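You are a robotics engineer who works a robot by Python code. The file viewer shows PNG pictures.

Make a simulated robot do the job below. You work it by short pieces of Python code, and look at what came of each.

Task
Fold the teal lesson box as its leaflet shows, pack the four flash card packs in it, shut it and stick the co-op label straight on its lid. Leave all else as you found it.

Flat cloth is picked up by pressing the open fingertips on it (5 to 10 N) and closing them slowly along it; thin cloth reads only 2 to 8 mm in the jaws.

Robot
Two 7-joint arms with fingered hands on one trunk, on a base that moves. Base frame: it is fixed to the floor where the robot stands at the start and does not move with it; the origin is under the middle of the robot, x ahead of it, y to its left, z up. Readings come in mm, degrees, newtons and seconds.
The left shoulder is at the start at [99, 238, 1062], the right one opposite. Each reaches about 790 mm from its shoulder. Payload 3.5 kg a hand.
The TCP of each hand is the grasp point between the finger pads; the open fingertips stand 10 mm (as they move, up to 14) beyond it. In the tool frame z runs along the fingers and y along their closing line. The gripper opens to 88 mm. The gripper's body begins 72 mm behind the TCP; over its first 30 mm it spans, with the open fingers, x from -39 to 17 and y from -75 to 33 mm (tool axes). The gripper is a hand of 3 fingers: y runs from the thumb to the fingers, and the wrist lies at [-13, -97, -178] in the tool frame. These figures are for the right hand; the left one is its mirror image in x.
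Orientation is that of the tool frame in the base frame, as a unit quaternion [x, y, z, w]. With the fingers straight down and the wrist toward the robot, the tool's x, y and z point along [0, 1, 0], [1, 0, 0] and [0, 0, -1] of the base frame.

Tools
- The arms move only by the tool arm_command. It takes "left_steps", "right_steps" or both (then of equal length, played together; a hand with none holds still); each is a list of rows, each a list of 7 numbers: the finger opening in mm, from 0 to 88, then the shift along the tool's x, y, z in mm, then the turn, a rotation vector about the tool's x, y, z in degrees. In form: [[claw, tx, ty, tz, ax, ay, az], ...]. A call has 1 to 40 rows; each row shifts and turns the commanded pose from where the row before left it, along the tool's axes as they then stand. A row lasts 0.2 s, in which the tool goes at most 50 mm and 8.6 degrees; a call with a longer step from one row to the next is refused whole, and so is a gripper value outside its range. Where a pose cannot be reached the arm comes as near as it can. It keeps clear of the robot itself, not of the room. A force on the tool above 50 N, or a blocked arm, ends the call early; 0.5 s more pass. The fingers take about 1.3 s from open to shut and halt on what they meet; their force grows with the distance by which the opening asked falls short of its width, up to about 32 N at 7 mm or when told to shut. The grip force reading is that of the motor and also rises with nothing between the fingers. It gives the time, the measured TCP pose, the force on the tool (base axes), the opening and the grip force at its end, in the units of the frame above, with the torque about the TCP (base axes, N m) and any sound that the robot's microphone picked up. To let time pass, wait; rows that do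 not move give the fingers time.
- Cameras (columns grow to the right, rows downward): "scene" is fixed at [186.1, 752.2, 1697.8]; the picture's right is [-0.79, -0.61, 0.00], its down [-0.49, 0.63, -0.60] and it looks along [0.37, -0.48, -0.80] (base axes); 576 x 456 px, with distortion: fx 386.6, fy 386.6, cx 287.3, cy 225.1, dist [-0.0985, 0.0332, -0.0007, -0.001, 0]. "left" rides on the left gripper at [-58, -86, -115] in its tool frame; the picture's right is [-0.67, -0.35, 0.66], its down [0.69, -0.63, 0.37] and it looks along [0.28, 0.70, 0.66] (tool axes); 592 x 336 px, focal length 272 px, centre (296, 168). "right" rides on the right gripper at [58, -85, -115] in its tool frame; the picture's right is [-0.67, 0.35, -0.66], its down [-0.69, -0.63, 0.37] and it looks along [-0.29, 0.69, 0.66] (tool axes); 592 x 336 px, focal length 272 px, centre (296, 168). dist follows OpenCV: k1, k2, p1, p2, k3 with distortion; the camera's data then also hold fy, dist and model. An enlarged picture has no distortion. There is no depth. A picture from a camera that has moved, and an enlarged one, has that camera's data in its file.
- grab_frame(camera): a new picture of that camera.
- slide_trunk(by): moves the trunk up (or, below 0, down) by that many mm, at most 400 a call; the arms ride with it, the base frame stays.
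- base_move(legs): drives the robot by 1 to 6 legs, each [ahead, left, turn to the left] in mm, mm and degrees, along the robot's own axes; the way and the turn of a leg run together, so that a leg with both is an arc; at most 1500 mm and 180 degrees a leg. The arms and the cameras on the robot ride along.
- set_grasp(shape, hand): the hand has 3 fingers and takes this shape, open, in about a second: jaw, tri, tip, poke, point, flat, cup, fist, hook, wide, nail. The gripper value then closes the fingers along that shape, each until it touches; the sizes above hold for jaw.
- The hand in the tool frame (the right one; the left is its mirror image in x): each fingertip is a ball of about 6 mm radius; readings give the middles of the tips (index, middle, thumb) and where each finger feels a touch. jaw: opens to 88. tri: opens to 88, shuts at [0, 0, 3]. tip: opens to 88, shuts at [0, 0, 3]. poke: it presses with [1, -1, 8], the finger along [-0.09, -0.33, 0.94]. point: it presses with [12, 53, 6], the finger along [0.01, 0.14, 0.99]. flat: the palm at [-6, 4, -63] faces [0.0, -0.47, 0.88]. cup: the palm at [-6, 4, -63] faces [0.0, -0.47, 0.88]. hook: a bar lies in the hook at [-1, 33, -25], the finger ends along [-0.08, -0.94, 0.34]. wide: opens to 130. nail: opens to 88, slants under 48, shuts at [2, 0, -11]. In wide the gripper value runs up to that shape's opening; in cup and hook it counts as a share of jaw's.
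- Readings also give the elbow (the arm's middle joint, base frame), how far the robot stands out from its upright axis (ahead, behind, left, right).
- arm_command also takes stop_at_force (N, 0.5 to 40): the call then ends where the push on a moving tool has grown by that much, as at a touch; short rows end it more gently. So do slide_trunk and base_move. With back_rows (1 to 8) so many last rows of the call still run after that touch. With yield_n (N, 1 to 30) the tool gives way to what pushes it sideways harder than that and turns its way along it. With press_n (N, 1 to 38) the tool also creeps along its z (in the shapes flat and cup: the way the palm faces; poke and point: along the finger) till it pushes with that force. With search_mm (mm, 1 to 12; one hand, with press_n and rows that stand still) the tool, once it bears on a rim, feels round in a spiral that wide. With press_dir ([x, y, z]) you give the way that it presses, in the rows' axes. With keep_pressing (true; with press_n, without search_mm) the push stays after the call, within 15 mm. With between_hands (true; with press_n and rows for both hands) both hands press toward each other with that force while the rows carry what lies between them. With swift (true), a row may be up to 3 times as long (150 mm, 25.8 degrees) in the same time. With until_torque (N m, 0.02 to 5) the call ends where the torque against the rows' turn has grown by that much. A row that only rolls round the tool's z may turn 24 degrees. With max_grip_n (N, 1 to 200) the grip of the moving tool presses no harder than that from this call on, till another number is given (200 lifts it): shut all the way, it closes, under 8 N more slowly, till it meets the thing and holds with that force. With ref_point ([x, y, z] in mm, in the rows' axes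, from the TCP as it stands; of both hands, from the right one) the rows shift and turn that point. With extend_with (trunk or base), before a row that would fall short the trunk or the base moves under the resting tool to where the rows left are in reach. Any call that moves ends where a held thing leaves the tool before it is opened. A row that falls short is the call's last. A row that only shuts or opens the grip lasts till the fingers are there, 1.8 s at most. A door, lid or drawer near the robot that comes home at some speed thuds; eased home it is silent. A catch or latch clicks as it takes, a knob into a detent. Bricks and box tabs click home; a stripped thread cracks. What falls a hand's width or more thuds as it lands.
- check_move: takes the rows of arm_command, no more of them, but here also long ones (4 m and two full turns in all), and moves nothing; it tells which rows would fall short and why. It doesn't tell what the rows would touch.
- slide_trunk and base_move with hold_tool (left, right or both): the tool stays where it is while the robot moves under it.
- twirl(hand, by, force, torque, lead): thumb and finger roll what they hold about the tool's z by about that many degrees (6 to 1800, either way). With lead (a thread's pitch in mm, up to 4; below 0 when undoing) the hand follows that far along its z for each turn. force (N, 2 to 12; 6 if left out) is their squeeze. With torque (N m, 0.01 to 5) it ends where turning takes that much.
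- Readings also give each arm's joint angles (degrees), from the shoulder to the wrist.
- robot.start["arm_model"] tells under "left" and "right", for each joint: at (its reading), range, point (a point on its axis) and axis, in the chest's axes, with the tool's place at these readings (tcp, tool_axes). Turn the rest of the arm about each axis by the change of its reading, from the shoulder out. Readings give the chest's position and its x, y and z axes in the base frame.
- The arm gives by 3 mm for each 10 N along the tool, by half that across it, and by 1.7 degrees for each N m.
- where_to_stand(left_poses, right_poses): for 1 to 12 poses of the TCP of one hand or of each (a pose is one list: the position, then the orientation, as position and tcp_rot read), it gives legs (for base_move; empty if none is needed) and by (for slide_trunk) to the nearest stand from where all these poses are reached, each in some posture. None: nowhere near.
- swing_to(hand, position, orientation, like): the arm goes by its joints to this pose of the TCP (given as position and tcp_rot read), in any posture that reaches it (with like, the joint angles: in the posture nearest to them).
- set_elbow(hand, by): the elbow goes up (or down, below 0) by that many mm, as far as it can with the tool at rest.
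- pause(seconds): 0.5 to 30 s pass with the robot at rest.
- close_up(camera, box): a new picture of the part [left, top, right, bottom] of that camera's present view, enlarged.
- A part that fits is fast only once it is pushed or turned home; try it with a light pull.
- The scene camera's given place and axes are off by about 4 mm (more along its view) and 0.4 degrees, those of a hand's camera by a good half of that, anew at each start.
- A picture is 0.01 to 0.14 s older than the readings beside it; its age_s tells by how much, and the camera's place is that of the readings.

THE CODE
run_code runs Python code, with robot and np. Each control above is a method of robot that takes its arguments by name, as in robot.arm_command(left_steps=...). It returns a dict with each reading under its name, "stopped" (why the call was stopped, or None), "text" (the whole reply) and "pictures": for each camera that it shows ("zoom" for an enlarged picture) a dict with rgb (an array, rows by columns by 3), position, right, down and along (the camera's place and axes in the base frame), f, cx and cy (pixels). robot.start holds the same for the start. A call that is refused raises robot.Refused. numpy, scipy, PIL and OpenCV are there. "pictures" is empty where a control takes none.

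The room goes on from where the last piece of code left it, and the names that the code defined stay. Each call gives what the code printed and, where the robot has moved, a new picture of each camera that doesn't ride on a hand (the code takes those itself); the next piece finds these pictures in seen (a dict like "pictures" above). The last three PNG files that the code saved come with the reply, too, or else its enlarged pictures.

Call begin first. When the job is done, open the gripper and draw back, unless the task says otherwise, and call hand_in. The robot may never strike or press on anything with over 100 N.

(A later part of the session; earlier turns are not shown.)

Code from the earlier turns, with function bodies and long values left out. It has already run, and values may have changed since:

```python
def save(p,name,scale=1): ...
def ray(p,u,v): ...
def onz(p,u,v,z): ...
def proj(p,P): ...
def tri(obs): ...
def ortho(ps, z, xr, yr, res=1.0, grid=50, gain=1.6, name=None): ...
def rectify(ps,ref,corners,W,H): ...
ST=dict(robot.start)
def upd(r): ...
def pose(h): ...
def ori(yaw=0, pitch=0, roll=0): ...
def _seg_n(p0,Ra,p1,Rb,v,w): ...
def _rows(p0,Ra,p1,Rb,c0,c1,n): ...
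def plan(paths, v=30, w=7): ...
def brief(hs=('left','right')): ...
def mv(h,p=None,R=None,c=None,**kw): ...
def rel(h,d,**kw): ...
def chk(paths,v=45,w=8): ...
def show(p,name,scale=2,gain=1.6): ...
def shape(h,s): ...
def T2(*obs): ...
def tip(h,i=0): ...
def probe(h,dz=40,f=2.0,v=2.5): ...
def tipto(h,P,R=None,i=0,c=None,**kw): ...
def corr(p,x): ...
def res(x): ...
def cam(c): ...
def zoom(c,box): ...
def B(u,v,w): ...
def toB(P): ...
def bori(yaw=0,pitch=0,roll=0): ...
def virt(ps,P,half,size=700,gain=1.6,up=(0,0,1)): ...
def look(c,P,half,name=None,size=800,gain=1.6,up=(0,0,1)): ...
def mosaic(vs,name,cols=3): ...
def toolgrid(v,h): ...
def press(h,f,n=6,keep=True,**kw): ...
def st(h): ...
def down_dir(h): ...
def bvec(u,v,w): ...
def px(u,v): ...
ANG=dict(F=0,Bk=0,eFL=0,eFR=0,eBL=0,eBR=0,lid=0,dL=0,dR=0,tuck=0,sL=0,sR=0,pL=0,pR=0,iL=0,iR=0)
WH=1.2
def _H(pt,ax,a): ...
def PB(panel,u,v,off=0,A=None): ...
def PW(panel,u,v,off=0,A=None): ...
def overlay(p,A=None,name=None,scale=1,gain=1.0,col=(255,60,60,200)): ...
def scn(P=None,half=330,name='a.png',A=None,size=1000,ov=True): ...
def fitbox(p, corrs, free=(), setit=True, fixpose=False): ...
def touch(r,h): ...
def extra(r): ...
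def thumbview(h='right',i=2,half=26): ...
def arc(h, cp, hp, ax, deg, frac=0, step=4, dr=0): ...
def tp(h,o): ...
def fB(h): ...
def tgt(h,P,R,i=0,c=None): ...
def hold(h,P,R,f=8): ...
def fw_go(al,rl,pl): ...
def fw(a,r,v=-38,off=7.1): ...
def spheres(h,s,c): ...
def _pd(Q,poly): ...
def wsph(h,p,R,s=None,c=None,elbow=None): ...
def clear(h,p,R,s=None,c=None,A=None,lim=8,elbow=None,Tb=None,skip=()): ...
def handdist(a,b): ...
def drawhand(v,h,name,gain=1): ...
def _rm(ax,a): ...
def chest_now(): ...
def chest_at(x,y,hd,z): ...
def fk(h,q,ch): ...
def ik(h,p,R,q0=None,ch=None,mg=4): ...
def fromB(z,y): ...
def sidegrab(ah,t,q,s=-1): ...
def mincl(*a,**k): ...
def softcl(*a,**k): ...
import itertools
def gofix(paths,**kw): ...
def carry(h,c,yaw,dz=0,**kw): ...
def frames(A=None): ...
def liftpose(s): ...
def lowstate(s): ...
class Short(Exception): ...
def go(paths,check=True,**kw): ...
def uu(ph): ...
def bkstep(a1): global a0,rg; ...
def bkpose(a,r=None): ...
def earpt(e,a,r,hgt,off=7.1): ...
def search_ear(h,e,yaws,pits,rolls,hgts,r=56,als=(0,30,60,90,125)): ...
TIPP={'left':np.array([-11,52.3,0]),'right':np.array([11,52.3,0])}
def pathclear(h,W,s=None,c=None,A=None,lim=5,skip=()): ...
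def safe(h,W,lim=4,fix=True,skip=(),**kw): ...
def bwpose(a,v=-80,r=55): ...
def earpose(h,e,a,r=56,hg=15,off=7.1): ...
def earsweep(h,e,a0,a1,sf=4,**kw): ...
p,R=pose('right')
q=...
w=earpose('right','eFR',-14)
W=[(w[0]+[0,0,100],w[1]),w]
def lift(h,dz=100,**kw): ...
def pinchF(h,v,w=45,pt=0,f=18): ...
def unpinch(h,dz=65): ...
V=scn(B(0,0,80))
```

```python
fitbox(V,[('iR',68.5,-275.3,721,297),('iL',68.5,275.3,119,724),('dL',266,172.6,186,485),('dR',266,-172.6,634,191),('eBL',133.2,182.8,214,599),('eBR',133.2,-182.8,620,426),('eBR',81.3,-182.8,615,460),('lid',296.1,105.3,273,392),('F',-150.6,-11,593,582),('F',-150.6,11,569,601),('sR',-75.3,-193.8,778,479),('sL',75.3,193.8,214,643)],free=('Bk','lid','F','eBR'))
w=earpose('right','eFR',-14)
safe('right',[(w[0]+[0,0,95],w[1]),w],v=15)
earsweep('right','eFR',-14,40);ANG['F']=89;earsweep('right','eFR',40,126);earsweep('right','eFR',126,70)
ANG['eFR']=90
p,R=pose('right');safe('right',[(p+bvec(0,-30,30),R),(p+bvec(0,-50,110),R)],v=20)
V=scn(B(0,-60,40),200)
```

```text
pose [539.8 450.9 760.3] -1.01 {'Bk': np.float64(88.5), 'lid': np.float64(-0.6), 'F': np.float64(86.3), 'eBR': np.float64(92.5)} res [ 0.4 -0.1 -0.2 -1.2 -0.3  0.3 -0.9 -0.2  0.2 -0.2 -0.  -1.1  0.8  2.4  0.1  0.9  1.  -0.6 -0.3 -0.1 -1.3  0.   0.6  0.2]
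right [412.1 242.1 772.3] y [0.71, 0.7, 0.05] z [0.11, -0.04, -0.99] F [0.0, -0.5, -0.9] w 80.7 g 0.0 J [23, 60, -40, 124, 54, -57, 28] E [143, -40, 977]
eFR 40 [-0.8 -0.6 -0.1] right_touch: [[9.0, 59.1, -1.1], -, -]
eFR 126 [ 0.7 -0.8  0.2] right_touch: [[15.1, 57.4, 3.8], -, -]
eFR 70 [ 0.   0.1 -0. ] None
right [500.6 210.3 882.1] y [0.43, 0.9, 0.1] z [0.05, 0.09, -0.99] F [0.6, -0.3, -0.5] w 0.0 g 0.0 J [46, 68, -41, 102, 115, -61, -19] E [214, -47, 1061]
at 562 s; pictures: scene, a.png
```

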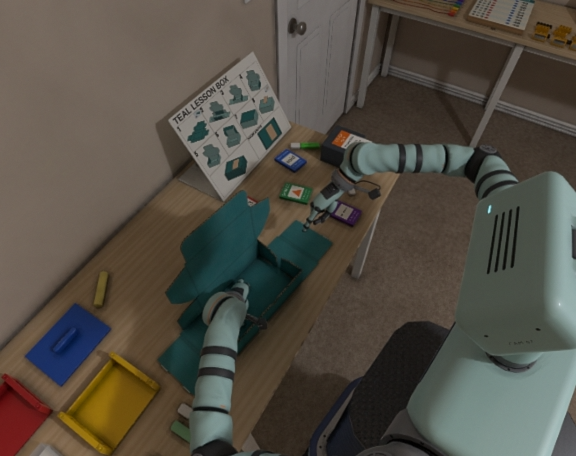

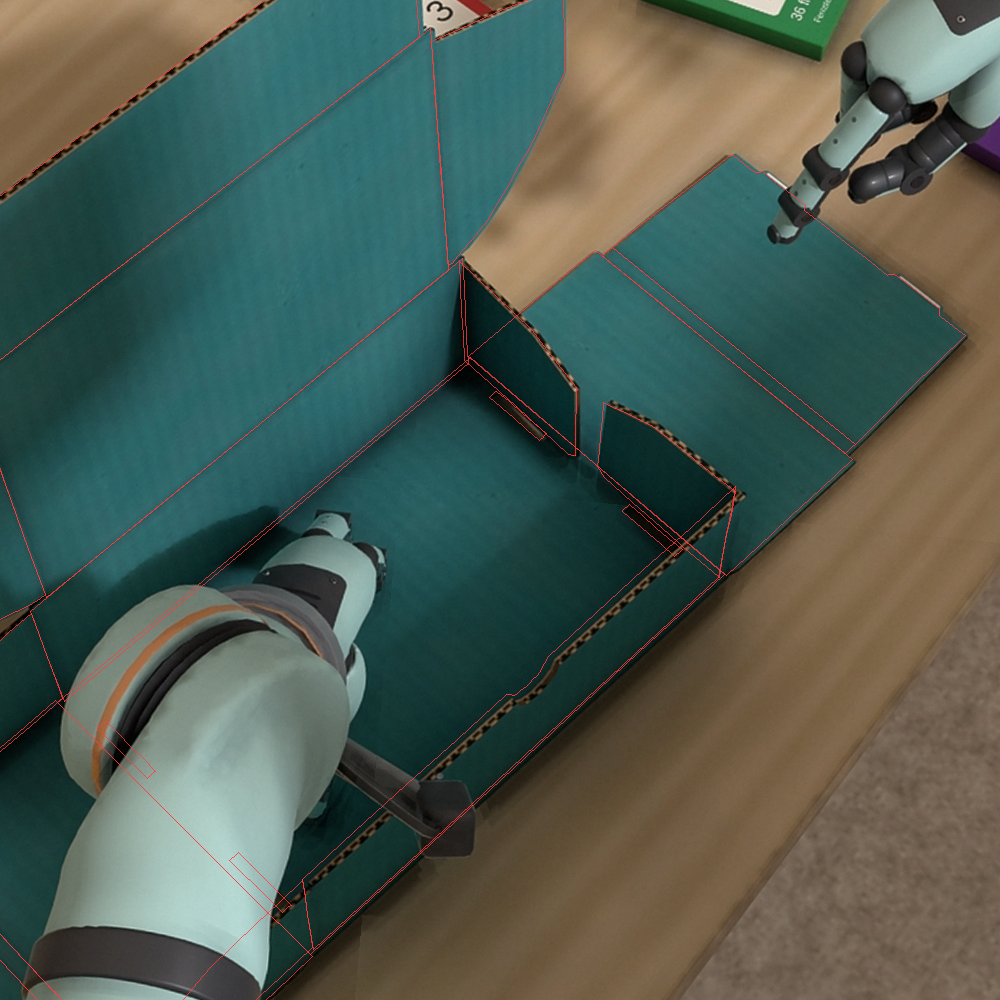

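```python
ANG.update(F=86.5,eFR=89.5)
lift('left',15);safe('left',[(B(-5,45,120),bori(-55)),(B(-30,230,150),bori(-55,5))],v=20)
shape('left','point');mv('left',c=0,quiet=True,hold=2);shape('right','jaw')
r=upd(robot.slide_trunk(by=-25,hold_tool='both'));r=upd(robot.base_move(legs=[[35,0,0]],hold_tool='both')); extra(r); print(ST['robot x, y, heading'],ST['chest position'])
for e in('eBL','eFL'):
    q=None
    for a in (-14,0,45,100,128):
        w=earpose('left',e,a);q,er,E=ik('left',*w,q)
        print(e,a,clear('left',*w,'point',0,{e:max(a,0),**({'eBL':90} if e=='eFL' else {})},lim=6,elbow=E,skip=(('idxT',e),('idxD',e))),np.round(q),round(er,1),np.round(E))
print(clear('right',B(-5,-25,10),bori(55),lim=10,skip=('base','table')))
safe('right',[(B(-5,-150,150),bori(55),88),(B(-5,-25,115),bori(55),88)],v=20)
hold('right',B(-5,-25,0),bori(55),12)
```

```text
OFF left [ 0.2  0.5 -4.9] 1.4
left [514.6 682.4 911.7] y [0.56, -0.83, 0.09] z [0.05, -0.07, -1.0] F [-0.5, 0.7, 0.2] w 78.9 g 0.1 J [41, 72, -32, 108, 108, -63, -3] E [221, 942, 1072]
left point [[-12.1, 55.9, -1.6], [7.3, -6.1, -45.1], [-15.4, 29.1, -22.9]] 0.3
right jaw [[4.8, 49.3, 2.1], [-9.0, 45.0, 2.9], [1.8, -43.0, 2.5]] 80.8
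[42.7, 444.5, -2.0] [69.7, 444.8, 1112.3]
eBL -14 [] [  75.   29.  -45.   11.  142. -109.  -67.] 15.1 [ 417.  730. 1022.]
eBL 0 [(2.6, 'idxM', 'eBL')] [  75.   30.  -48.   11.  147. -112.  -66.] 6.8 [ 416.  732. 1020.]
eBL 45 [(2.5, 'idxM', 'eBL')] [  73.   28.  -26.    6.  131. -114.  -68.] 54.7 [ 415.  731. 1016.]
eBL 100 [(2.8, 'idxM', 'eBL')] [  72.   23.  -10.    6.  115. -109.  -59.] 105.6 [ 414.  716. 1007.]
eBL 128 [(2.6, 'idxM', 'eBL')] [  73.   20.   -4.    6.  104. -102.  -54.] 119.6 [ 415.  700. 1007.]
eFL -14 [] [  5.  61. -20. 134.  60. -63.  22.] 0.0 [140. 942. 949.]
eFL 0 [(0.7, 'idxM', 'eFL'), (4.1, 'idxP', 'eFL')] [  7.  61. -20. 132.  62. -62.  20.] 0.0 [150. 941. 950.]
eFL 45 [(1.4, 'idxM', 'eFL')] [ 19.  58. -21. 115.  89. -64.  -7.] 0.0 [201. 924. 942.]
eFL 100 [(2.8, 'idxM', 'eFL')] [ 32.  49. -26. 101. 104. -74. -25.] 0.0 [261. 882. 926.]
eFL 128 [(3.0, 'idxM', 'eFL')] [ 37.  45. -29.  96. 109. -79. -31.] 0.0 [282. 863. 922.]
[]
right [534.7 427.1 873.8] y [0.58, 0.81, 0.0] z [-0.0, 0.01, -1.0] F [-0.2, 0.5, 0.1] w 88.0 g 0.0 J [71, 42, -59, 108, 81, -73, 42] E [374, 76, 1027]
STOPPED stopped in row 6 (right hand): the force on the tool changed by as much as was asked; the 
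right [535.  425.8 771.1] y [0.58, 0.81, 0.02] z [0.01, 0.01, -1.0] F [-0.9, -2.3, 13.0] w 87.3 g 0.1 J [60, 37, -62, 100, 67, -62, 33] E [350, 81, 964]
at 584 s; pictures: scene
```

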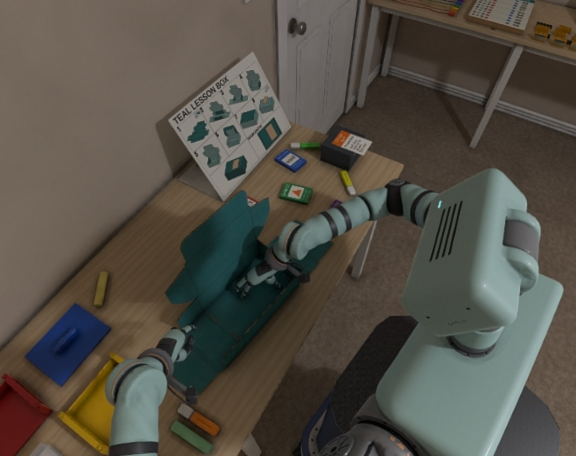

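```python
qL=np.array(ST['left_joint angles'])
out=[]
for yaw,pt,rl in itertools.product([70,76,82,88],[0,8],[8,14,20]):
    R=bori(-yaw,pt,-rl);w=(earpt('eBL',0,59,15)-R.apply(TIPP['left']),R);w2=(earpt('eBL',-10,59,15)-R.apply(TIPP['left']),R)
    c=clear('left',*w,'point',0,lim=15,skip=(('idxT','eBL'),('idxD','eBL')));q,er,E=ik('left',*w2,qL)
    out.append((yaw,pt,rl,c[:2],int(q[3]),round(er,1)))
for o in out: print(o)
```

```text
(70, 0, 8, [(1.5, 'idxM', 'eBL'), (2.1, 'idxP', 'eBL')], 60, 0.0)
(70, 0, 14, [(2.5, 'idxM', 'eBL'), (5.6, 'idxP', 'eBL')], 50, 0.0)
(70, 0, 20, [(3.4, 'idxM', 'eBL'), (8.6, 'idxP', 'eBL')], 38, 0.1)
(70, 8, 8, [(1.0, 'idxM', 'eBL'), (1.1, 'idxP', 'eBL')], 59, 0.0)
(70, 8, 14, [(2.0, 'idxM', 'eBL'), (4.2, 'idxP', 'eBL')], 50, 0.0)
(70, 8, 20, [(2.9, 'idxM', 'eBL'), (7.2, 'idxP', 'eBL')], 40, 0.1)
(76, 0, 8, [(1.7, 'idxM', 'eBL'), (3.3, 'idxP', 'eBL')], 52, 0.0)
(76, 0, 14, [(2.7, 'idxM', 'eBL'), (6.5, 'idxP', 'eBL')], 41, 0.1)
(76, 0, 20, [(3.7, 'idxM', 'eBL'), (9.0, 'idxT', 'sL')], 20, 0.2)
(76, 8, 8, [(1.4, 'idxM', 'eBL'), (2.3, 'idxP', 'eBL')], 50, 0.0)
(76, 8, 14, [(2.3, 'idxM', 'eBL'), (5.4, 'idxP', 'eBL')], 39, 0.1)
(76, 8, 20, [(3.3, 'idxM', 'eBL'), (8.5, 'idxP', 'eBL')], 21, 0.2)
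(82, 0, 8, [(1.9, 'idxM', 'eBL'), (4.1, 'idxP', 'eBL')], 43, 0.1)
(82, 0, 14, [(2.9, 'idxM', 'eBL'), (7.4, 'idxP', 'eBL')], 26, 0.1)
(82, 0, 20, [(3.9, 'idxM', 'eBL'), (9.0, 'idxT', 'sL')], 11, 9.1)
(82, 8, 8, [(1.7, 'idxM', 'eBL'), (3.4, 'idxP', 'eBL')], 39, 0.1)
(82, 8, 14, [(2.7, 'idxM', 'eBL'), (6.6, 'idxP', 'eBL')], 21, 0.2)
(82, 8, 20, [(3.6, 'idxM', 'eBL'), (9.0, 'idxT', 'sL')], 11, 9.9)
(88, 0, 8, [(2.1, 'idxM', 'eBL'), (4.9, 'idxP', 'eBL')], 32, 0.1)
(88, 0, 14, [(3.1, 'idxM', 'eBL'), (8.1, 'idxP', 'eBL')], 11, 5.9)
(88, 0, 20, [(4.1, 'idxM', 'eBL'), (9.0, 'idxT', 'sL')], 11, 19.0)
(88, 8, 8, [(2.0, 'idxM', 'eBL'), (4.6, 'idxP', 'eBL')], 21, 0.2)
(88, 8, 14, [(3.0, 'idxM', 'eBL'), (7.7, 'idxP', 'eBL')], 11, 9.7)
(88, 8, 20, [(3.9, 'idxM', 'eBL'), (9.0, 'idxT', 'sL')], 11, 21.0)
at 584 s; pictures: none, as the robot has not moved
```

```python
def earpose(h,e,a,r=57,hg=15,off=7.1):
    sg=1 if h=='right' else -1
    yaw=np.interp(a,[0,60,130],[71,72,62]) if e[1]=='B' else np.interp(a,[0,60,130],[45,62,85])
    R=bori(sg*yaw,np.interp(a,[0,130],[3,8]),-sg*np.interp(a,[0,40],[6,0]) if e[1]=='F' else sg*np.interp(a,[0,60],[12,0]));return (earpt(e,a,r,hg,off)-R.apply(TIPP[h]),R)
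w=earpose('left','eBL',-12)
safe('left',[(w[0]+bvec(-25,45,75),w[1]),(w[0]+bvec(-5,32,5),w[1]),w],v=15,lim=3)
earsweep('left','eBL',-12,40);earsweep('left','eBL',40,127);earsweep('left','eBL',127,70)
ANG['eBL']=90
p,R=pose('left');safe('left',[(p+bvec(0,30,30),R),(p+bvec(-20,40,110),R)],v=20)
V=scn(B(0,40,40),200);overlay(cam('right'),None,'b.png',2,1.8)
```

```text
left [629.1 668.9 770.8] y [0.32, -0.95, 0.06] z [-0.18, -0.12, -0.98] F [-0.1, -0.5, 0.5] w 0.3 g 0.0 J [57, 44, -37, 55, 127, -88, -36] E [359, 826, 981]
eBL 40 [ 0.7  1.4 -0.1] left_touch: [[-16.0, 56.8, 3.8], -, -]
eBL 127 [-0.7  0.7 -0.1] left_touch: [[-7.8, 58.1, 4.1], -, -]
eBL 70 [ 0.3 -0.3  0.1] None
left [540.3 682.5 883.6] y [0.32, -0.94, 0.1] z [0.04, -0.09, -1.0] F [0.4, 0.2, -0.3] w 80.6 g 0.0 J [41, 71, -28, 104, 122, -72, -21] E [269, 941, 1035]
at 609 s; pictures: scene, a.png, b.png
```

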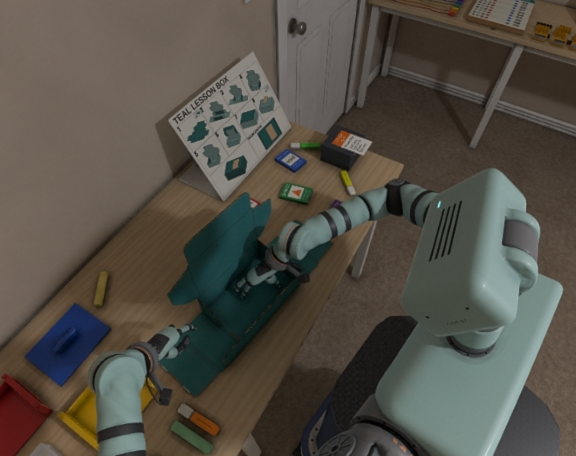

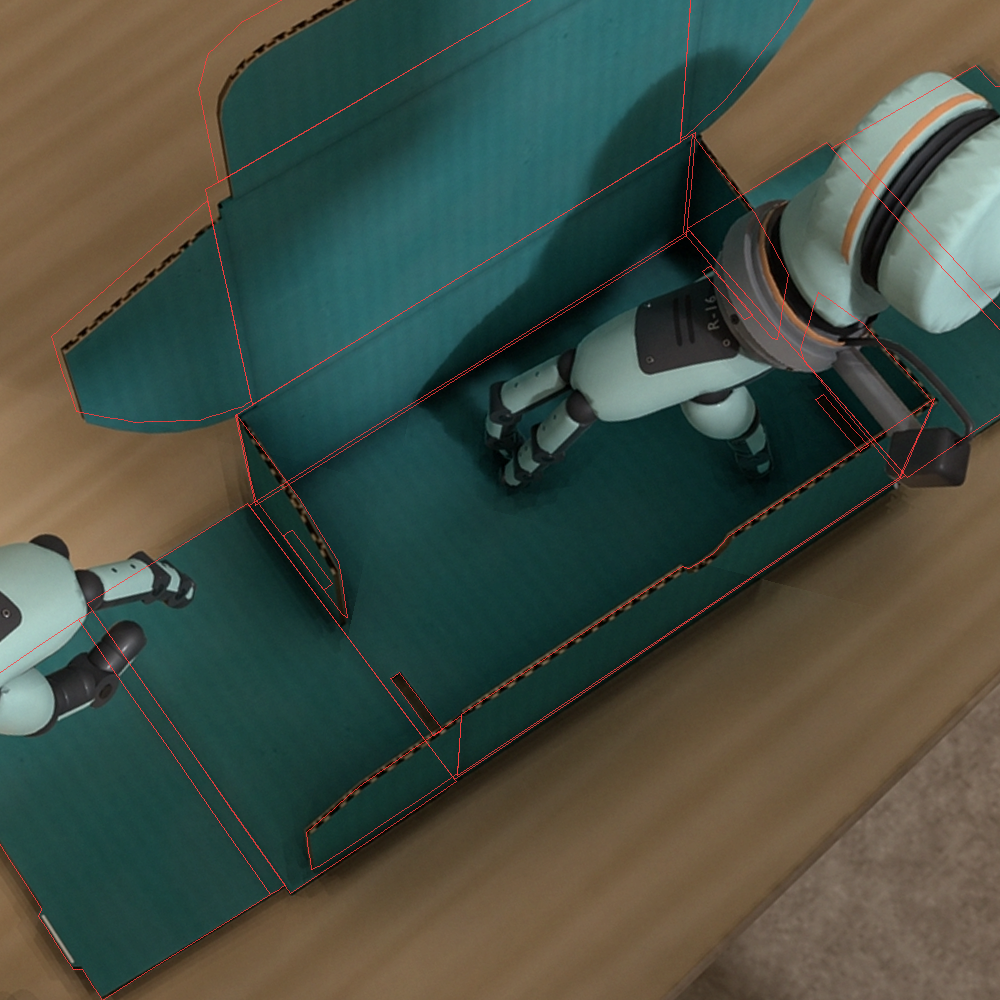

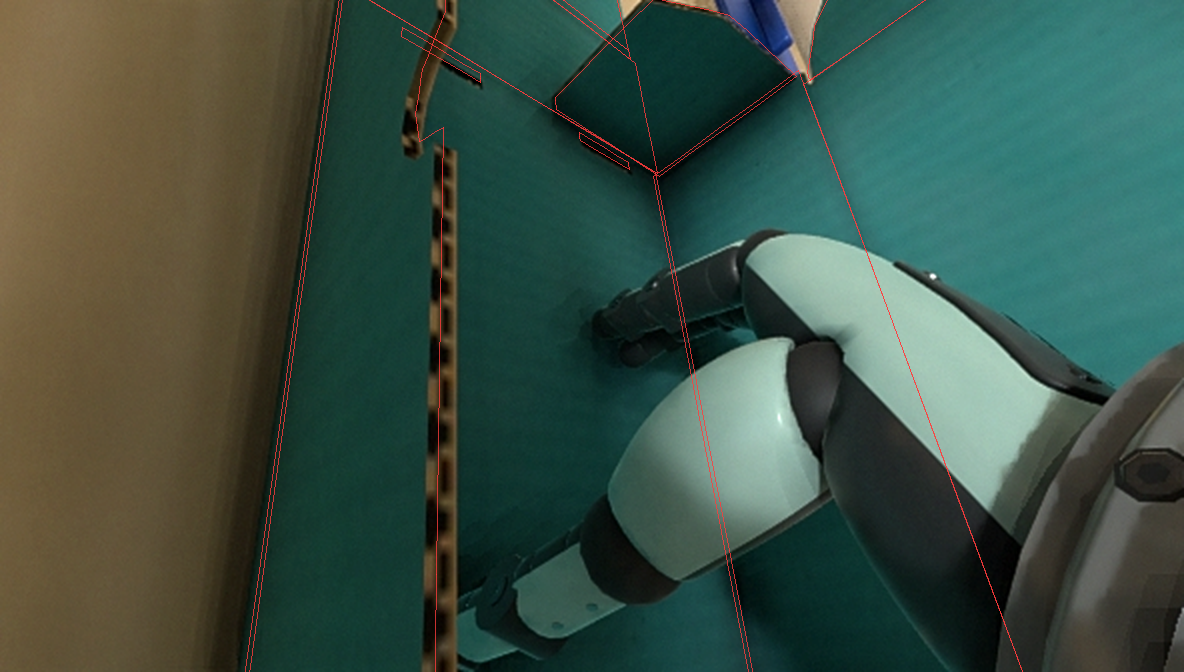

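```python
ANG.update(Bk=91,lid=-1,eBL=89)
w=earpose('left','eFL',-14)
safe('left',[(w[0]+[8,0,85],w[1]),w],v=15)
earsweep('left','eFL',-14,40);ANG['F']=88;earsweep('left','eFL',40,126);earsweep('left','eFL',126,70)
ANG.update(eFL=89,F=86.5)
p,R=pose('left');safe('left',[(p+bvec(0,30,30),R),(p+bvec(0,60,110),R)],v=20)
V=scn(B(0,40,40),200);overlay(cam('right'),None,'b.png',2,1.8)
```

```text
left [417.2 664.7 774.8] y [0.69, -0.72, 0.05] z [0.11, 0.04, -0.99] F [-0.2, -0.8, -0.3] w 80.6 g 0.0 J [12, 72, -31, 135, 53, -54, 31] E [167, 958, 999]
eFL 40 [-0.7  1.  -0.1] left_touch: [[-7.8, 58.8, 4.3], -, -]
eFL 126 [ 0.8  0.7 -0.1] left_touch: [[-14.7, 57.9, 4.3], -, -]
eFL 70 [-0.4  0.3  0.5] None
left [508.  702.3 882.3] y [0.4, -0.91, 0.11] z [0.04, -0.1, -0.99] F [0.1, -0.5, 0.7] w 80.8 g 0.2 J [36, 83, -31, 112, 124, -58, -24] E [231, 964, 1079]
at 632 s; pictures: scene, a.png, b.png
```

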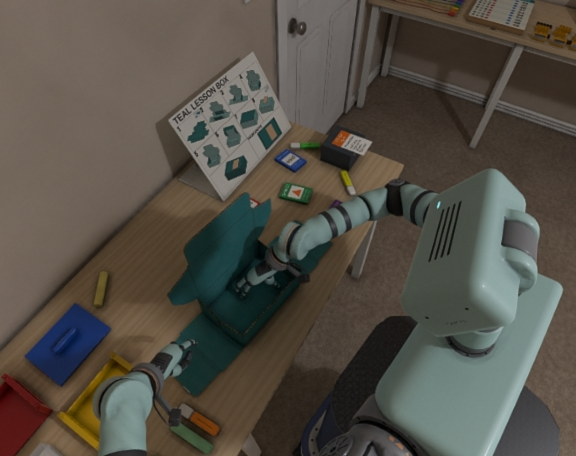

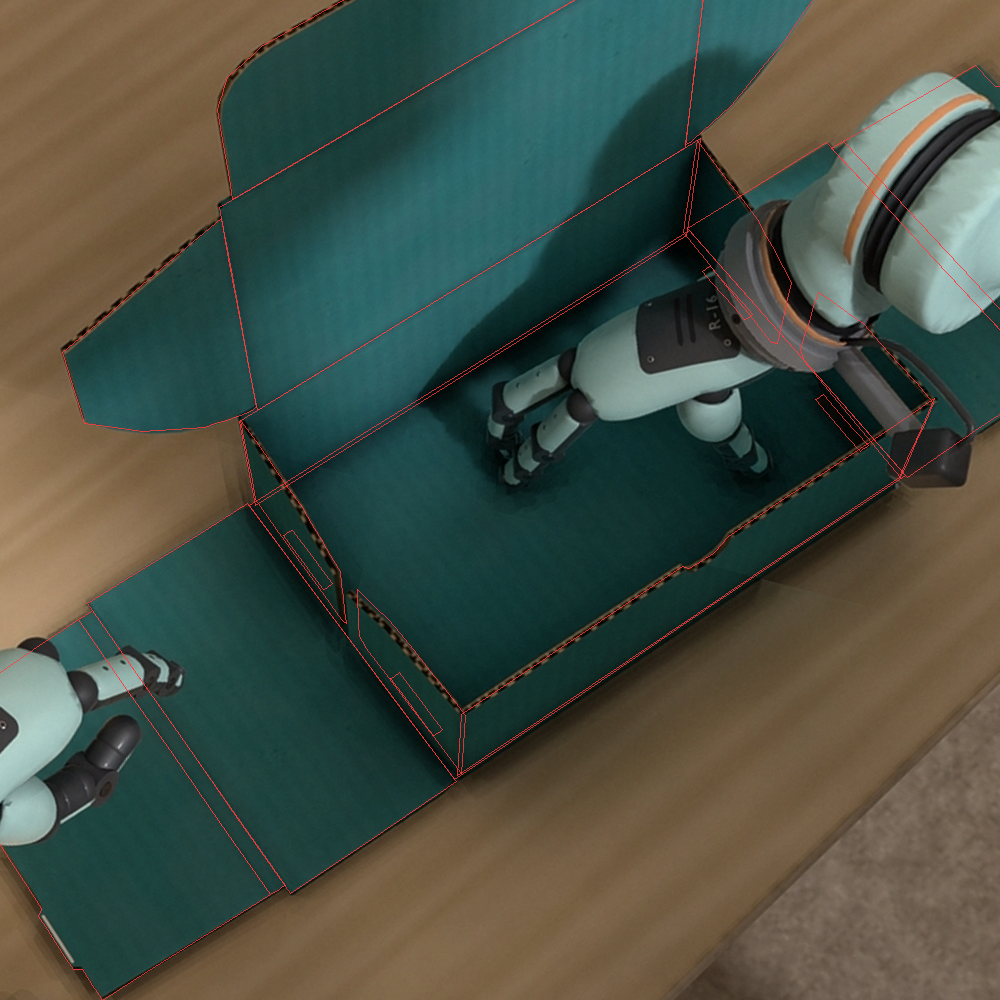

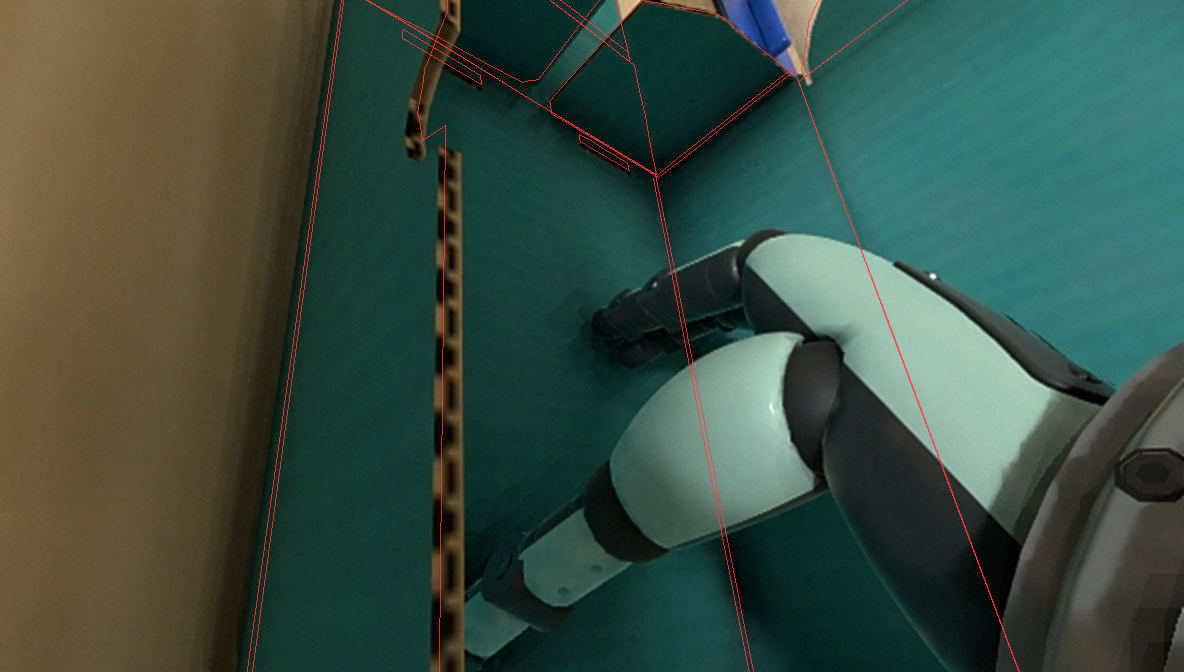

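```python
ANG.update(eFL=86)
Rp=bori(-35,25)
def lp(u): return (B(u,70,195)-Rp.apply(TIPP['left']),Rp)
safe('left',[(lp(45)[0]+bvec(-20,50,0),Rp),lp(50)],v=20)
r=go({'left':[lp(90)]},v=4,hold=2);go({'left':[lp(45)]},v=10,quiet=True)
ANG.update(Bk=87,lid=-3)
V=scn(B(0,0,90),260)
def sideA(n,a,b): return {'s'+n:a,'p'+n:b/2,'i'+n:b/2}
HAND={'L':'left','R':'right'};SG={'L':1,'R':-1}
THB=np.array([0,-28.9,-11.0])
def hookpose(n,a,u=-12,ins=9,pt=None,b=None):
    s=SG[n];b=np.interp(a,[0,8,35],[0,0,22]) if b is None else b
    R=bori(-s*88,np.interp(a,[0,60,90],[26,12,8]) if pt is None else pt)
    return (PW('i'+n,u,s*(275.3-ins),-7.1,sideA(n,a,b))-R.apply(THB),R)
def rollpose(n,a,b,r=50,u=-3,gap=0):
    s=SG[n];A=sideA(n,a,b);f=PB('i'+n,u,s*(200.4+r),-7.1,A);ft=np.array([s*f[1],f[2]])
    pt=np.interp(b,[0,45,90,135,180],[30,32,26,2,-11]);d=np.array([np.cos(np.radians(pt)),-np.sin(np.radians(pt))])
    L=min((122.7+gap-ft[0])/d[0],100) if b>30 else 100
    mid=ft+d*L/2;R=bori(-s*90,pt)
    return (B(u,s*mid[0],mid[1])-R.apply([s*1.5,0,2.5]),R,float(np.clip(L-12,0,88)))
for n in 'LR':
    h=HAND[n];o=HAND['R' if n=='L' else 'L'];s=SG[n];Hh=(o,B(-5,-s*45,10),bori(s*55),'jaw',88);q=None
    for a in (7,30,60,88):
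        w=hookpose(n,a);q,er,E=ik(h,*w,q);print(n,'hook',a,clear(h,*w,'nail',45,sideA(n,a,np.interp(a,[0,8,35],[0,0,22])),lim=5,elbow=E,skip=('thbT',)),np.round(q),round(er,1),np.round(E),handdist(Hh,(h,*w,'nail',45)))
    for a,b in ((55,0),(75,20),(90,30),(90,60),(90,90),(90,120),(90,150),(90,180)):
        w=rollpose(n,a,b);q,er,E=ik(h,*w[:2],q);print(n,'roll',a,b,round(w[2]),clear(h,*w[:2],'jaw',w[2],sideA(n,a,b),lim=3,elbow=E),np.round(q),round(er,1),np.round(E),handdist(Hh,(h,*w[:2],'jaw',w[2])))
```

```text
left [559.2 557.3 932.7] y [0.73, -0.53, 0.43] z [0.35, -0.25, -0.9] F [0.0, 0.1, -0.8] w 80.8 g 0.0 J [43, 60, -33, 128, 54, -59, 53] E [292, 904, 987]
left [600.4 556.  932.1] y [0.73, -0.53, 0.42] z [0.34, -0.25, -0.91] F [-0.6, 0.0, 0.4] w 80.8 g 0.0 J [48, 57, -35, 119, 56, -57, 48] E [311, 892, 994]
L hook 7 [(2.1, 'thbD', 'iL'), (2.5, 'thbM', 'iL'), (3.0, 'thbD', 'table'), (3.0, 'thbM', 'table')] [  30.   38.   -2.   76.  132. -108.  -48.] 0.0 [256. 847. 892.] (196.8, 'idxM', 'idxM')
L hook 30 [] [  33.   43.   -5.   90.  131. -105.  -33.] 0.0 [269. 864. 915.] (179.8, 'idxP', 'idxM')
L hook 60 [] [  42.   43.  -13.  100.  124. -103.  -16.] 0.0 [308. 849. 936.] (133.2, 'idxP', 'idxM')
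L hook 88 [] [  50.   36.  -21.  101.  115. -102.   -6.] 0.0 [342. 809. 940.] (85.2, 'palm', 'idxM')
L roll 55 0 88 [(-5.5, 'midM', 'iL'), (-5.0, 'midD', 'iL'), (0.0, 'midT', 'iL'), (0.7, 'idxT', 'iL'), (0.8, 'idxD', 'iL'), (0.9, 'idxM', 'iL'), (2.7, 'midP', 'iL')] [  34.   40.    3.   77.  144. -117.  -39.] 0.0 [271. 854. 909.] (203.6, 'idxP', 'midT')
L roll 75 20 88 [(-0.3, 'midT', 'iL'), (0.9, 'idxT', 'iL'), (1.6, 'midD', 'iL')] [  35.   36.    1.   86.  138. -110.  -33.] 0.0 [278. 835. 898.] (152.7, 'idxP', 'midT')
L roll 90 30 88 [(-0.4, 'midT', 'iL'), (0.8, 'idxT', 'iL')] [  35.   31.   -1.   89.  132. -106.  -32.] 0.0 [283. 812. 887.] (111.6, 'idxP', 'midT')
L roll 90 60 46 [(-0.5, 'midT', 'iL'), (0.0, 'idxT', 'iL')] [  37.   27.   -4.   91.  125. -103.  -30.] 0.0 [288. 790. 879.] (84.3, 'idxP', 'midT')
L roll 90 90 57 [(-0.6, 'thbT', 'eFL'), (-0.4, 'midT', 'iL'), (-0.1, 'idxT', 'iL'), (0.7, 'thbT', 'sL')] [  36.   26.   -6.   90.  120. -103.  -31.] 0.0 [287. 783. 875.] (65.8, 'idxP', 'midT')
L roll 90 120 49 [(-0.9, 'thbT', 'eFL'), (-0.4, 'midT', 'iL'), (-0.2, 'idxT', 'iL'), (0.6, 'thbT', 'sL'), (1.9, 'thbD', 'eFL')] [  40.   28.  -14.   93.  110. -106.  -21.] 0.0 [305. 786. 890.] (59.4, 'idxP', 'midM')
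L roll 90 150 33 [(-1.2, 'thbT', 'eFL'), (-0.3, 'idxT', 'iL'), (-0.3, 'midT', 'iL'), (0.6, 'thbT', 'sL'), (1.2, 'thbD', 'eFL'), (2.7, 'thbM', 'eFL')] [  44.   29.  -20.   93.  104. -110.  -14.] 0.0 [318. 785. 901.] (60.9, 'idxP', 'midP')
L roll 90 180 9 [(-1.3, 'thbT', 'eFL'), (-0.1, 'idxT', 'iL'), (-0.1, 'midT', 'iL'), (0.8, 'thbT', 'sL'), (1.6, 'thbC', 'pL'), (1.6, 'thbC', 'sL'), (1.6, 'thbD', 'eFL'), (2.6, 'idxD', 'iL')] [  46.   30.  -25.   93.  101. -113.  -10.] 0.0 [327. 786. 909.] (71.0, 'idxP', 'midP')
R hook 7 [(2.1, 'thbD', 'iR'), (2.5, 'thbM', 'iR'), (3.0, 'thbD', 'table'), (3.0, 'thbM', 'table')] [ 33.  41. -13.  77. 133. -97. -52.] 0.0 [243.  27. 905.] (196.8, 'idxM', 'idxM')
R hook 30 [] [ 38.  46. -16.  91. 130. -94. -36.] 0.0 [260.  11. 933.] (179.8, 'idxP', 'idxM')
R hook 60 [] [ 48.  45. -24.  99. 122. -92. -18.] 0.0 [303.  28. 958.] (133.2, 'idxP', 'idxM')
R hook 88 [] [ 56.  38. -31.  99. 113. -92.  -8.] 0.0 [340.  71. 964.] (85.2, 'palm', 'idxM')
R roll 55 0 88 [(-5.5, 'midM', 'iR'), (-5.0, 'midD', 'iR'), (0.0, 'midT', 'iR'), (0.7, 'idxT', 'iR'), (0.8, 'idxD', 'iR'), (0.9, 'idxM', 'iR'), (2.7, 'midP', 'iR')] [  36.   41.   -6.   79.  142. -107.  -43.] 0.0 [255.  24. 916.] (203.6, 'idxP', 'midT')
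R roll 75 20 88 [(-0.3, 'midT', 'iR'), (0.9, 'idxT', 'iR'), (1.6, 'midD', 'iR')] [  37.   38.   -8.   87.  136. -100.  -37.] 0.0 [266.  42. 909.] (152.7, 'idxP', 'midT')
R roll 90 30 88 [(-0.4, 'midT', 'iR'), (0.8, 'idxT', 'iR')] [ 39.  33. -11.  89. 130. -96. -36.] 0.0 [274.  64. 899.] (111.6, 'idxP', 'midT')
R roll 90 60 46 [(-0.5, 'midT', 'iR'), (0.0, 'idxT', 'iR')] [ 40.  29. -14.  90. 123. -92. -34.] 0.0 [283.  85. 893.] (84.3, 'idxP', 'midT')
R roll 90 90 57 [(-0.4, 'midT', 'iR'), (-0.1, 'idxT', 'iR'), (0.7, 'thbT', 'sR')] [ 40.  28. -16.  89. 119. -92. -34.] 0.0 [283.  92. 889.] (65.8, 'idxP', 'midT')
R roll 90 120 49 [(-0.4, 'midT', 'iR'), (-0.2, 'idxT', 'iR'), (0.6, 'thbT', 'sR'), (2.8, 'thbT', 'eFR')] [ 45.  30. -24.  91. 108. -95. -23.] 0.0 [304.  91. 908.] (59.4, 'idxP', 'midM')
R roll 90 150 33 [(-0.3, 'idxT', 'iR'), (-0.3, 'midT', 'iR'), (0.6, 'thbT', 'sR'), (2.7, 'thbT', 'eFR')] [  49.   31.  -30.   91.  103. -100.  -15.] 0.0 [320.  94. 922.] (60.9, 'idxP', 'midP')
R roll 90 180 9 [(-0.1, 'idxT', 'iR'), (-0.1, 'midT', 'iR'), (0.8, 'thbT', 'sR'), (1.3, 'midT', 'eBR'), (1.6, 'thbC', 'pR'), (1.6, 'thbC', 'sR'), (2.6, 'idxD', 'iR'), (2.7, 'thbT', 'eFR')] [  52.   31.  -35.   90.  100. -104.  -10.] 0.0 [329.  96. 931.] (71.0, 'idxP', 'midP')
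at 639 s; pictures: scene, a.png
```

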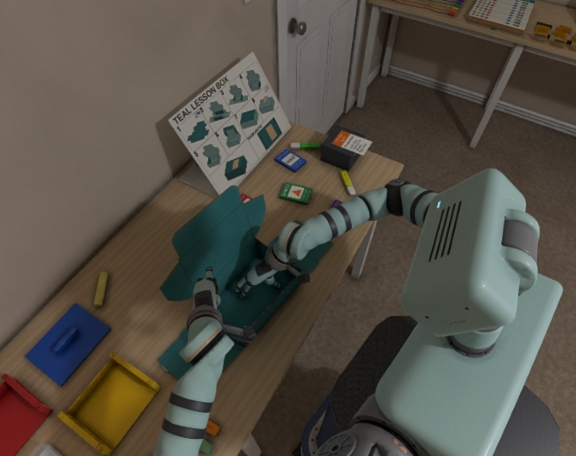

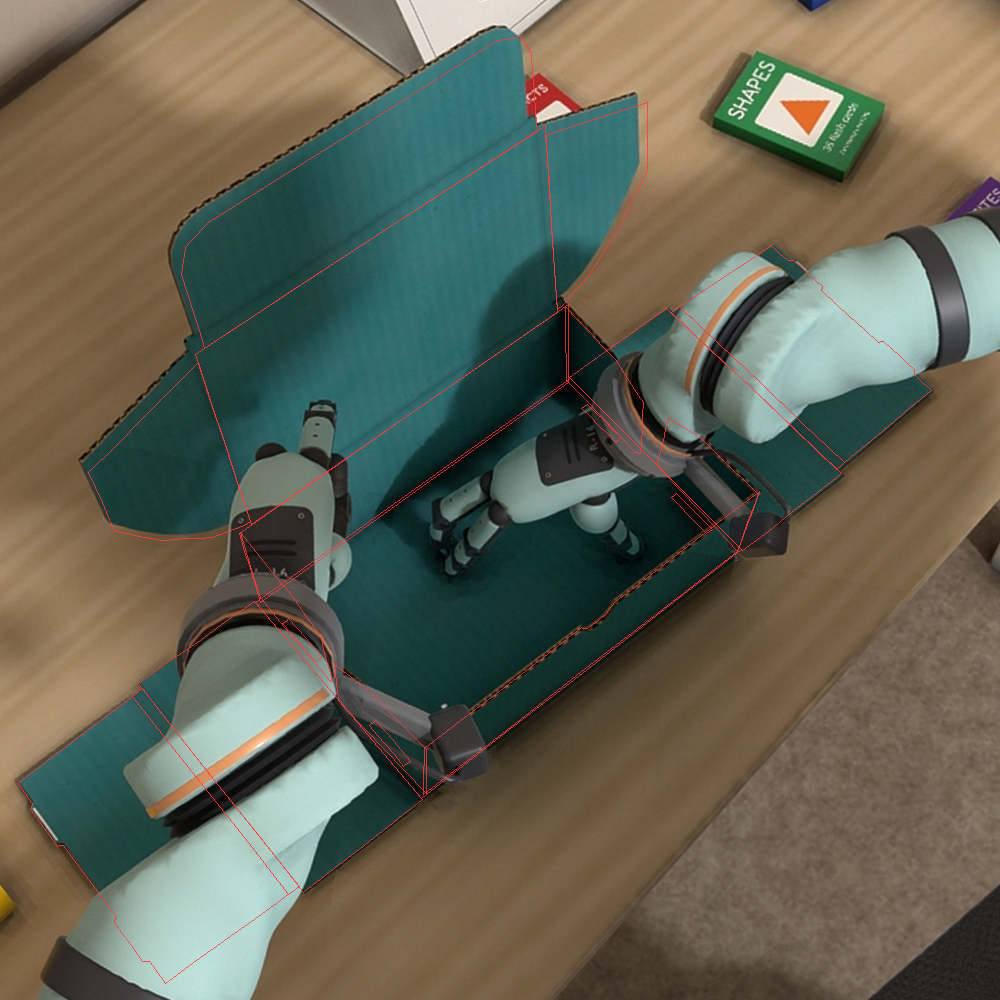

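```python
ANG.update(Bk=85,lid=-4)
def release(h):
    lift(h,15); p,R=pose(h); safe(h,[(p+[0,0,105],)],v=15,fix=False,quiet=True)
safe('left',[(B(-60,90,170),bori(-25,10))],v=20);shape('left','jaw')
release('right');safe('right',[(B(-20,-230,130),bori(75,10))],v=20)
shape('right','nail');mv('right',c=45,quiet=True,hold=2)
pinchF('left',25,w=50)
def tiltbox(h,th0,th1):
    hp=B(74.2,0,0);W=arc(h,pose(h)[0],hp,bvec(0,1,0),th1-th0,frac=1,step=2)
    r=go({h:W},v=6,hold=2,quiet=True);t=np.radians(th1);ANG.update(tilt=th1,lift=148.4*np.sin(t),du=148.4*(1-np.cos(t)))
tiltbox('left',0,17)
def hookin(n,out=0,w=14,pt=26,u=-8):
    s=SG[n];R=bori(-s*88,pt);return (B(u,s*(275.3-9+out),w)-R.apply(THB),R)
safe('right',[(hookin('R',28)[0]+[0,0,50],hookin('R')[1])],v=20)
V=scn(B(0,-80,60),260);overlay(cam('right'),None,'b.png',2,1.8)
print(pathclear('right',[hookin('R',28),hookin('R')],lim=6))
```

```text
left [480.6 541.9 931.2] y [0.88, -0.43, 0.17] z [0.16, -0.08, -0.98] F [-0.4, 0.1, 0.0] w 80.8 g 0.1 J [54, 57, -41, 141, 70, -100, 88] E [329, 877, 1006]
left jaw [[-5.5, 48.5, 1.8], [8.5, 45.8, 3.6], [-1.8, -42.5, 2.6]] 81.0
  OFF right [-0.1 -0.4 -4.4] 1.2
right [513.9 221.5 889.5] y [0.27, 0.95, 0.17] z [0.05, 0.17, -0.98] F [-0.5, 0.0, 0.4] w 85.9 g 0.1 J [47, 72, -36, 107, 127, -64, -28] E [249, -59, 1048]
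right nail [[0.5, 48.0, 1.4], [-7.9, -3.5, -34.8], [-0.4, -49.2, 0.1]] 79.8
left [462.8 477.3 884.3] y [1.0, -0.02, -0.0] z [-0.0, -0.0, -1.0] F [-0.2, -1.3, -0.1] w 33.0 g 0.1 J [69, 37, -61, 130, 88, -139, 144] E [401, 770, 1002]
left [464.4 477.9 810.4] y [1.0, -0.02, 0.0] z [0.0, 0.01, -1.0] F [0.1, -0.6, 0.8] w 33.1 g 0.1 J [60, 35, -66, 125, 66, -127, 133] E [372, 776, 954]
left_touch: [[-5.3, -0.2, 3.9], [9.0, -0.1, 3.6], [0.3, -2.6, 2.5]]
right [529.  187.3 828.1] y [0.05, 0.9, 0.44] z [0.03, 0.44, -0.9] F [0.1, -0.8, -0.7] w 44.6 g 0.1 J [38, 59, -29, 82, 152, -84, -61] E [249, -32, 980]
[(2.1, 'thbM', 'iR'), (4.0, 'thbD', 'table'), (4.0, 'thbM', 'table'), (4.4, 'thbT', 'iR'), (5.5, 'idxT', 'iR')]
at 660 s; pictures: scene, a.png, b.png
```

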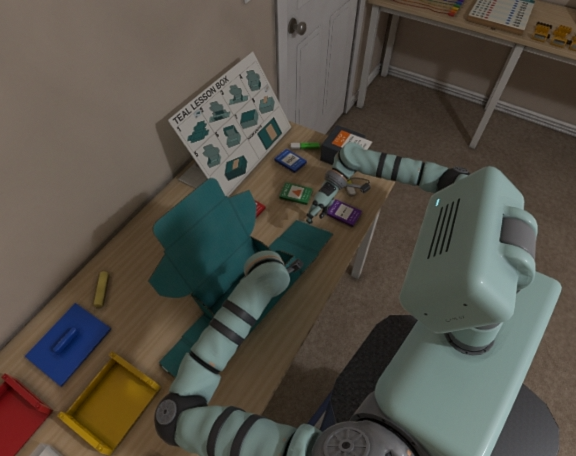

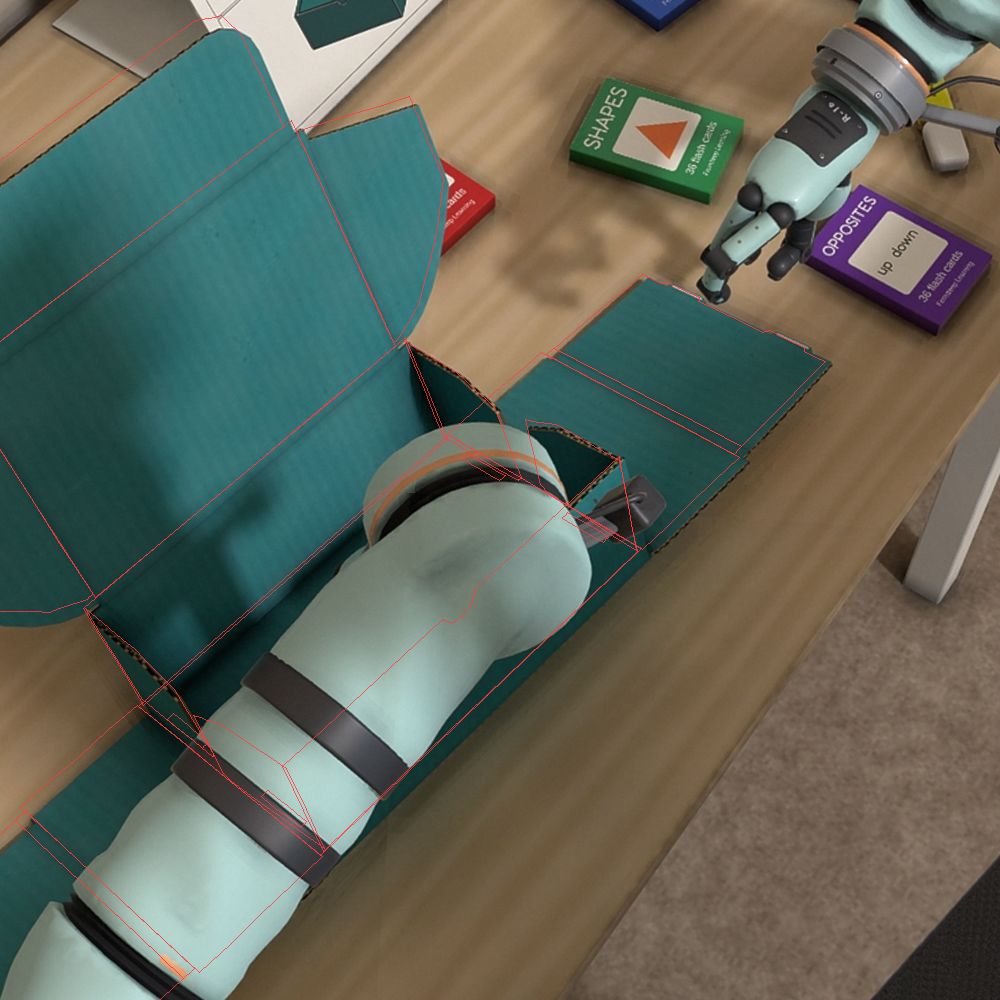

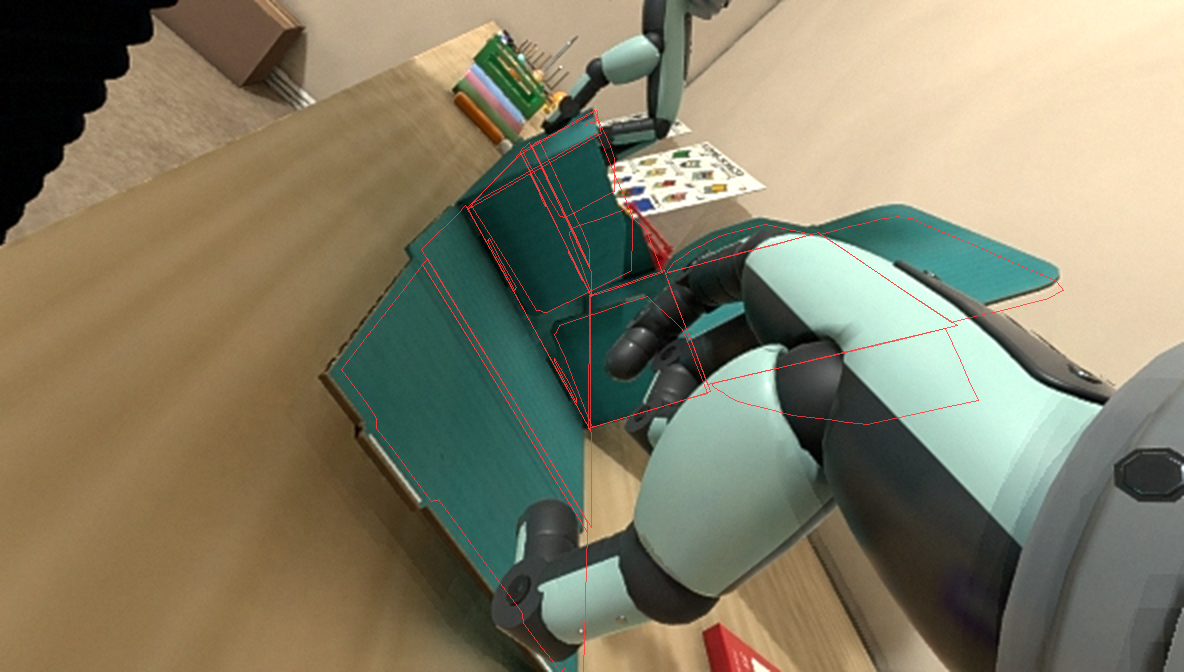

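```python
gofix({'right':[hookin('R',28,w=13,u=-12)]},v=10)
r=go({'right':[hookin('R',1,w=13,u=-12)]},v=4,stop_at_force=2.5);st('right')
a=thumbview(half=45)
tiltbox('left',17,0);ANG.update(tilt=0,lift=0,du=0)
b=thumbview(half=45);mosaic([a,b],'b.png',2)
print(fB('left'),fB('right'))
unpinch('left')
safe('left',[(B(-5,45,115),bori(-55),88)],v=20)
hold('left',B(-5,45,0),bori(-55),15)
ANG.update(sideA('R',7,0))
V=scn(B(0,-80,60),260)
```

```text
right [525.2 186.2 775.7] y [0.05, 0.9, 0.43] z [0.02, 0.43, -0.9] F [-0.6, 0.3, 0.9] w 44.6 g 0.0 J [37, 54, -31, 75, 149, -85, -66] E [246, -19, 954]
right [523.9 215.  777.9] y [0.05, 0.9, 0.44] z [0.02, 0.43, -0.9] F [0.4, -0.8, -0.7] w 44.6 g 0.1 J [37, 53, -31, 79, 145, -80, -64] E [249, -12, 947]
right tcpB [ -11.7 -236.1   17.6] idx [ -11.3 -215.3   38.3] thb [ -13.2 -268.3   15.7] F [0.4, -0.8, -0.7] tips [[0.3, 27.8, -9.6], [-7.3, -3.1, -38.6], [0.4, -29.8, -12.3]]
[0.6 0.1 0.9] [-0.3  0.3 -0.4]
left [535.6 496.1 876.1] y [0.56, -0.83, 0.0] z [0.0, -0.0, -1.0] F [-0.3, -0.3, -0.2] w 82.4 g 0.2 J [59, 47, -44, 113, 84, -82, 36] E [360, 836, 989]
STOPPED stopped in row 6 (left hand): the force on the tool changed by as much as was asked; the c
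left [536.6 496.8 771.2] y [0.56, -0.83, 0.03] z [0.02, -0.02, -1.0] F [-0.6, 3.8, 15.1] w 81.2 g 0.0 J [47, 40, -46, 104, 70, -69, 24] E [325, 823, 928]
at 676 s; pictures: scene, b.png, a.png
```

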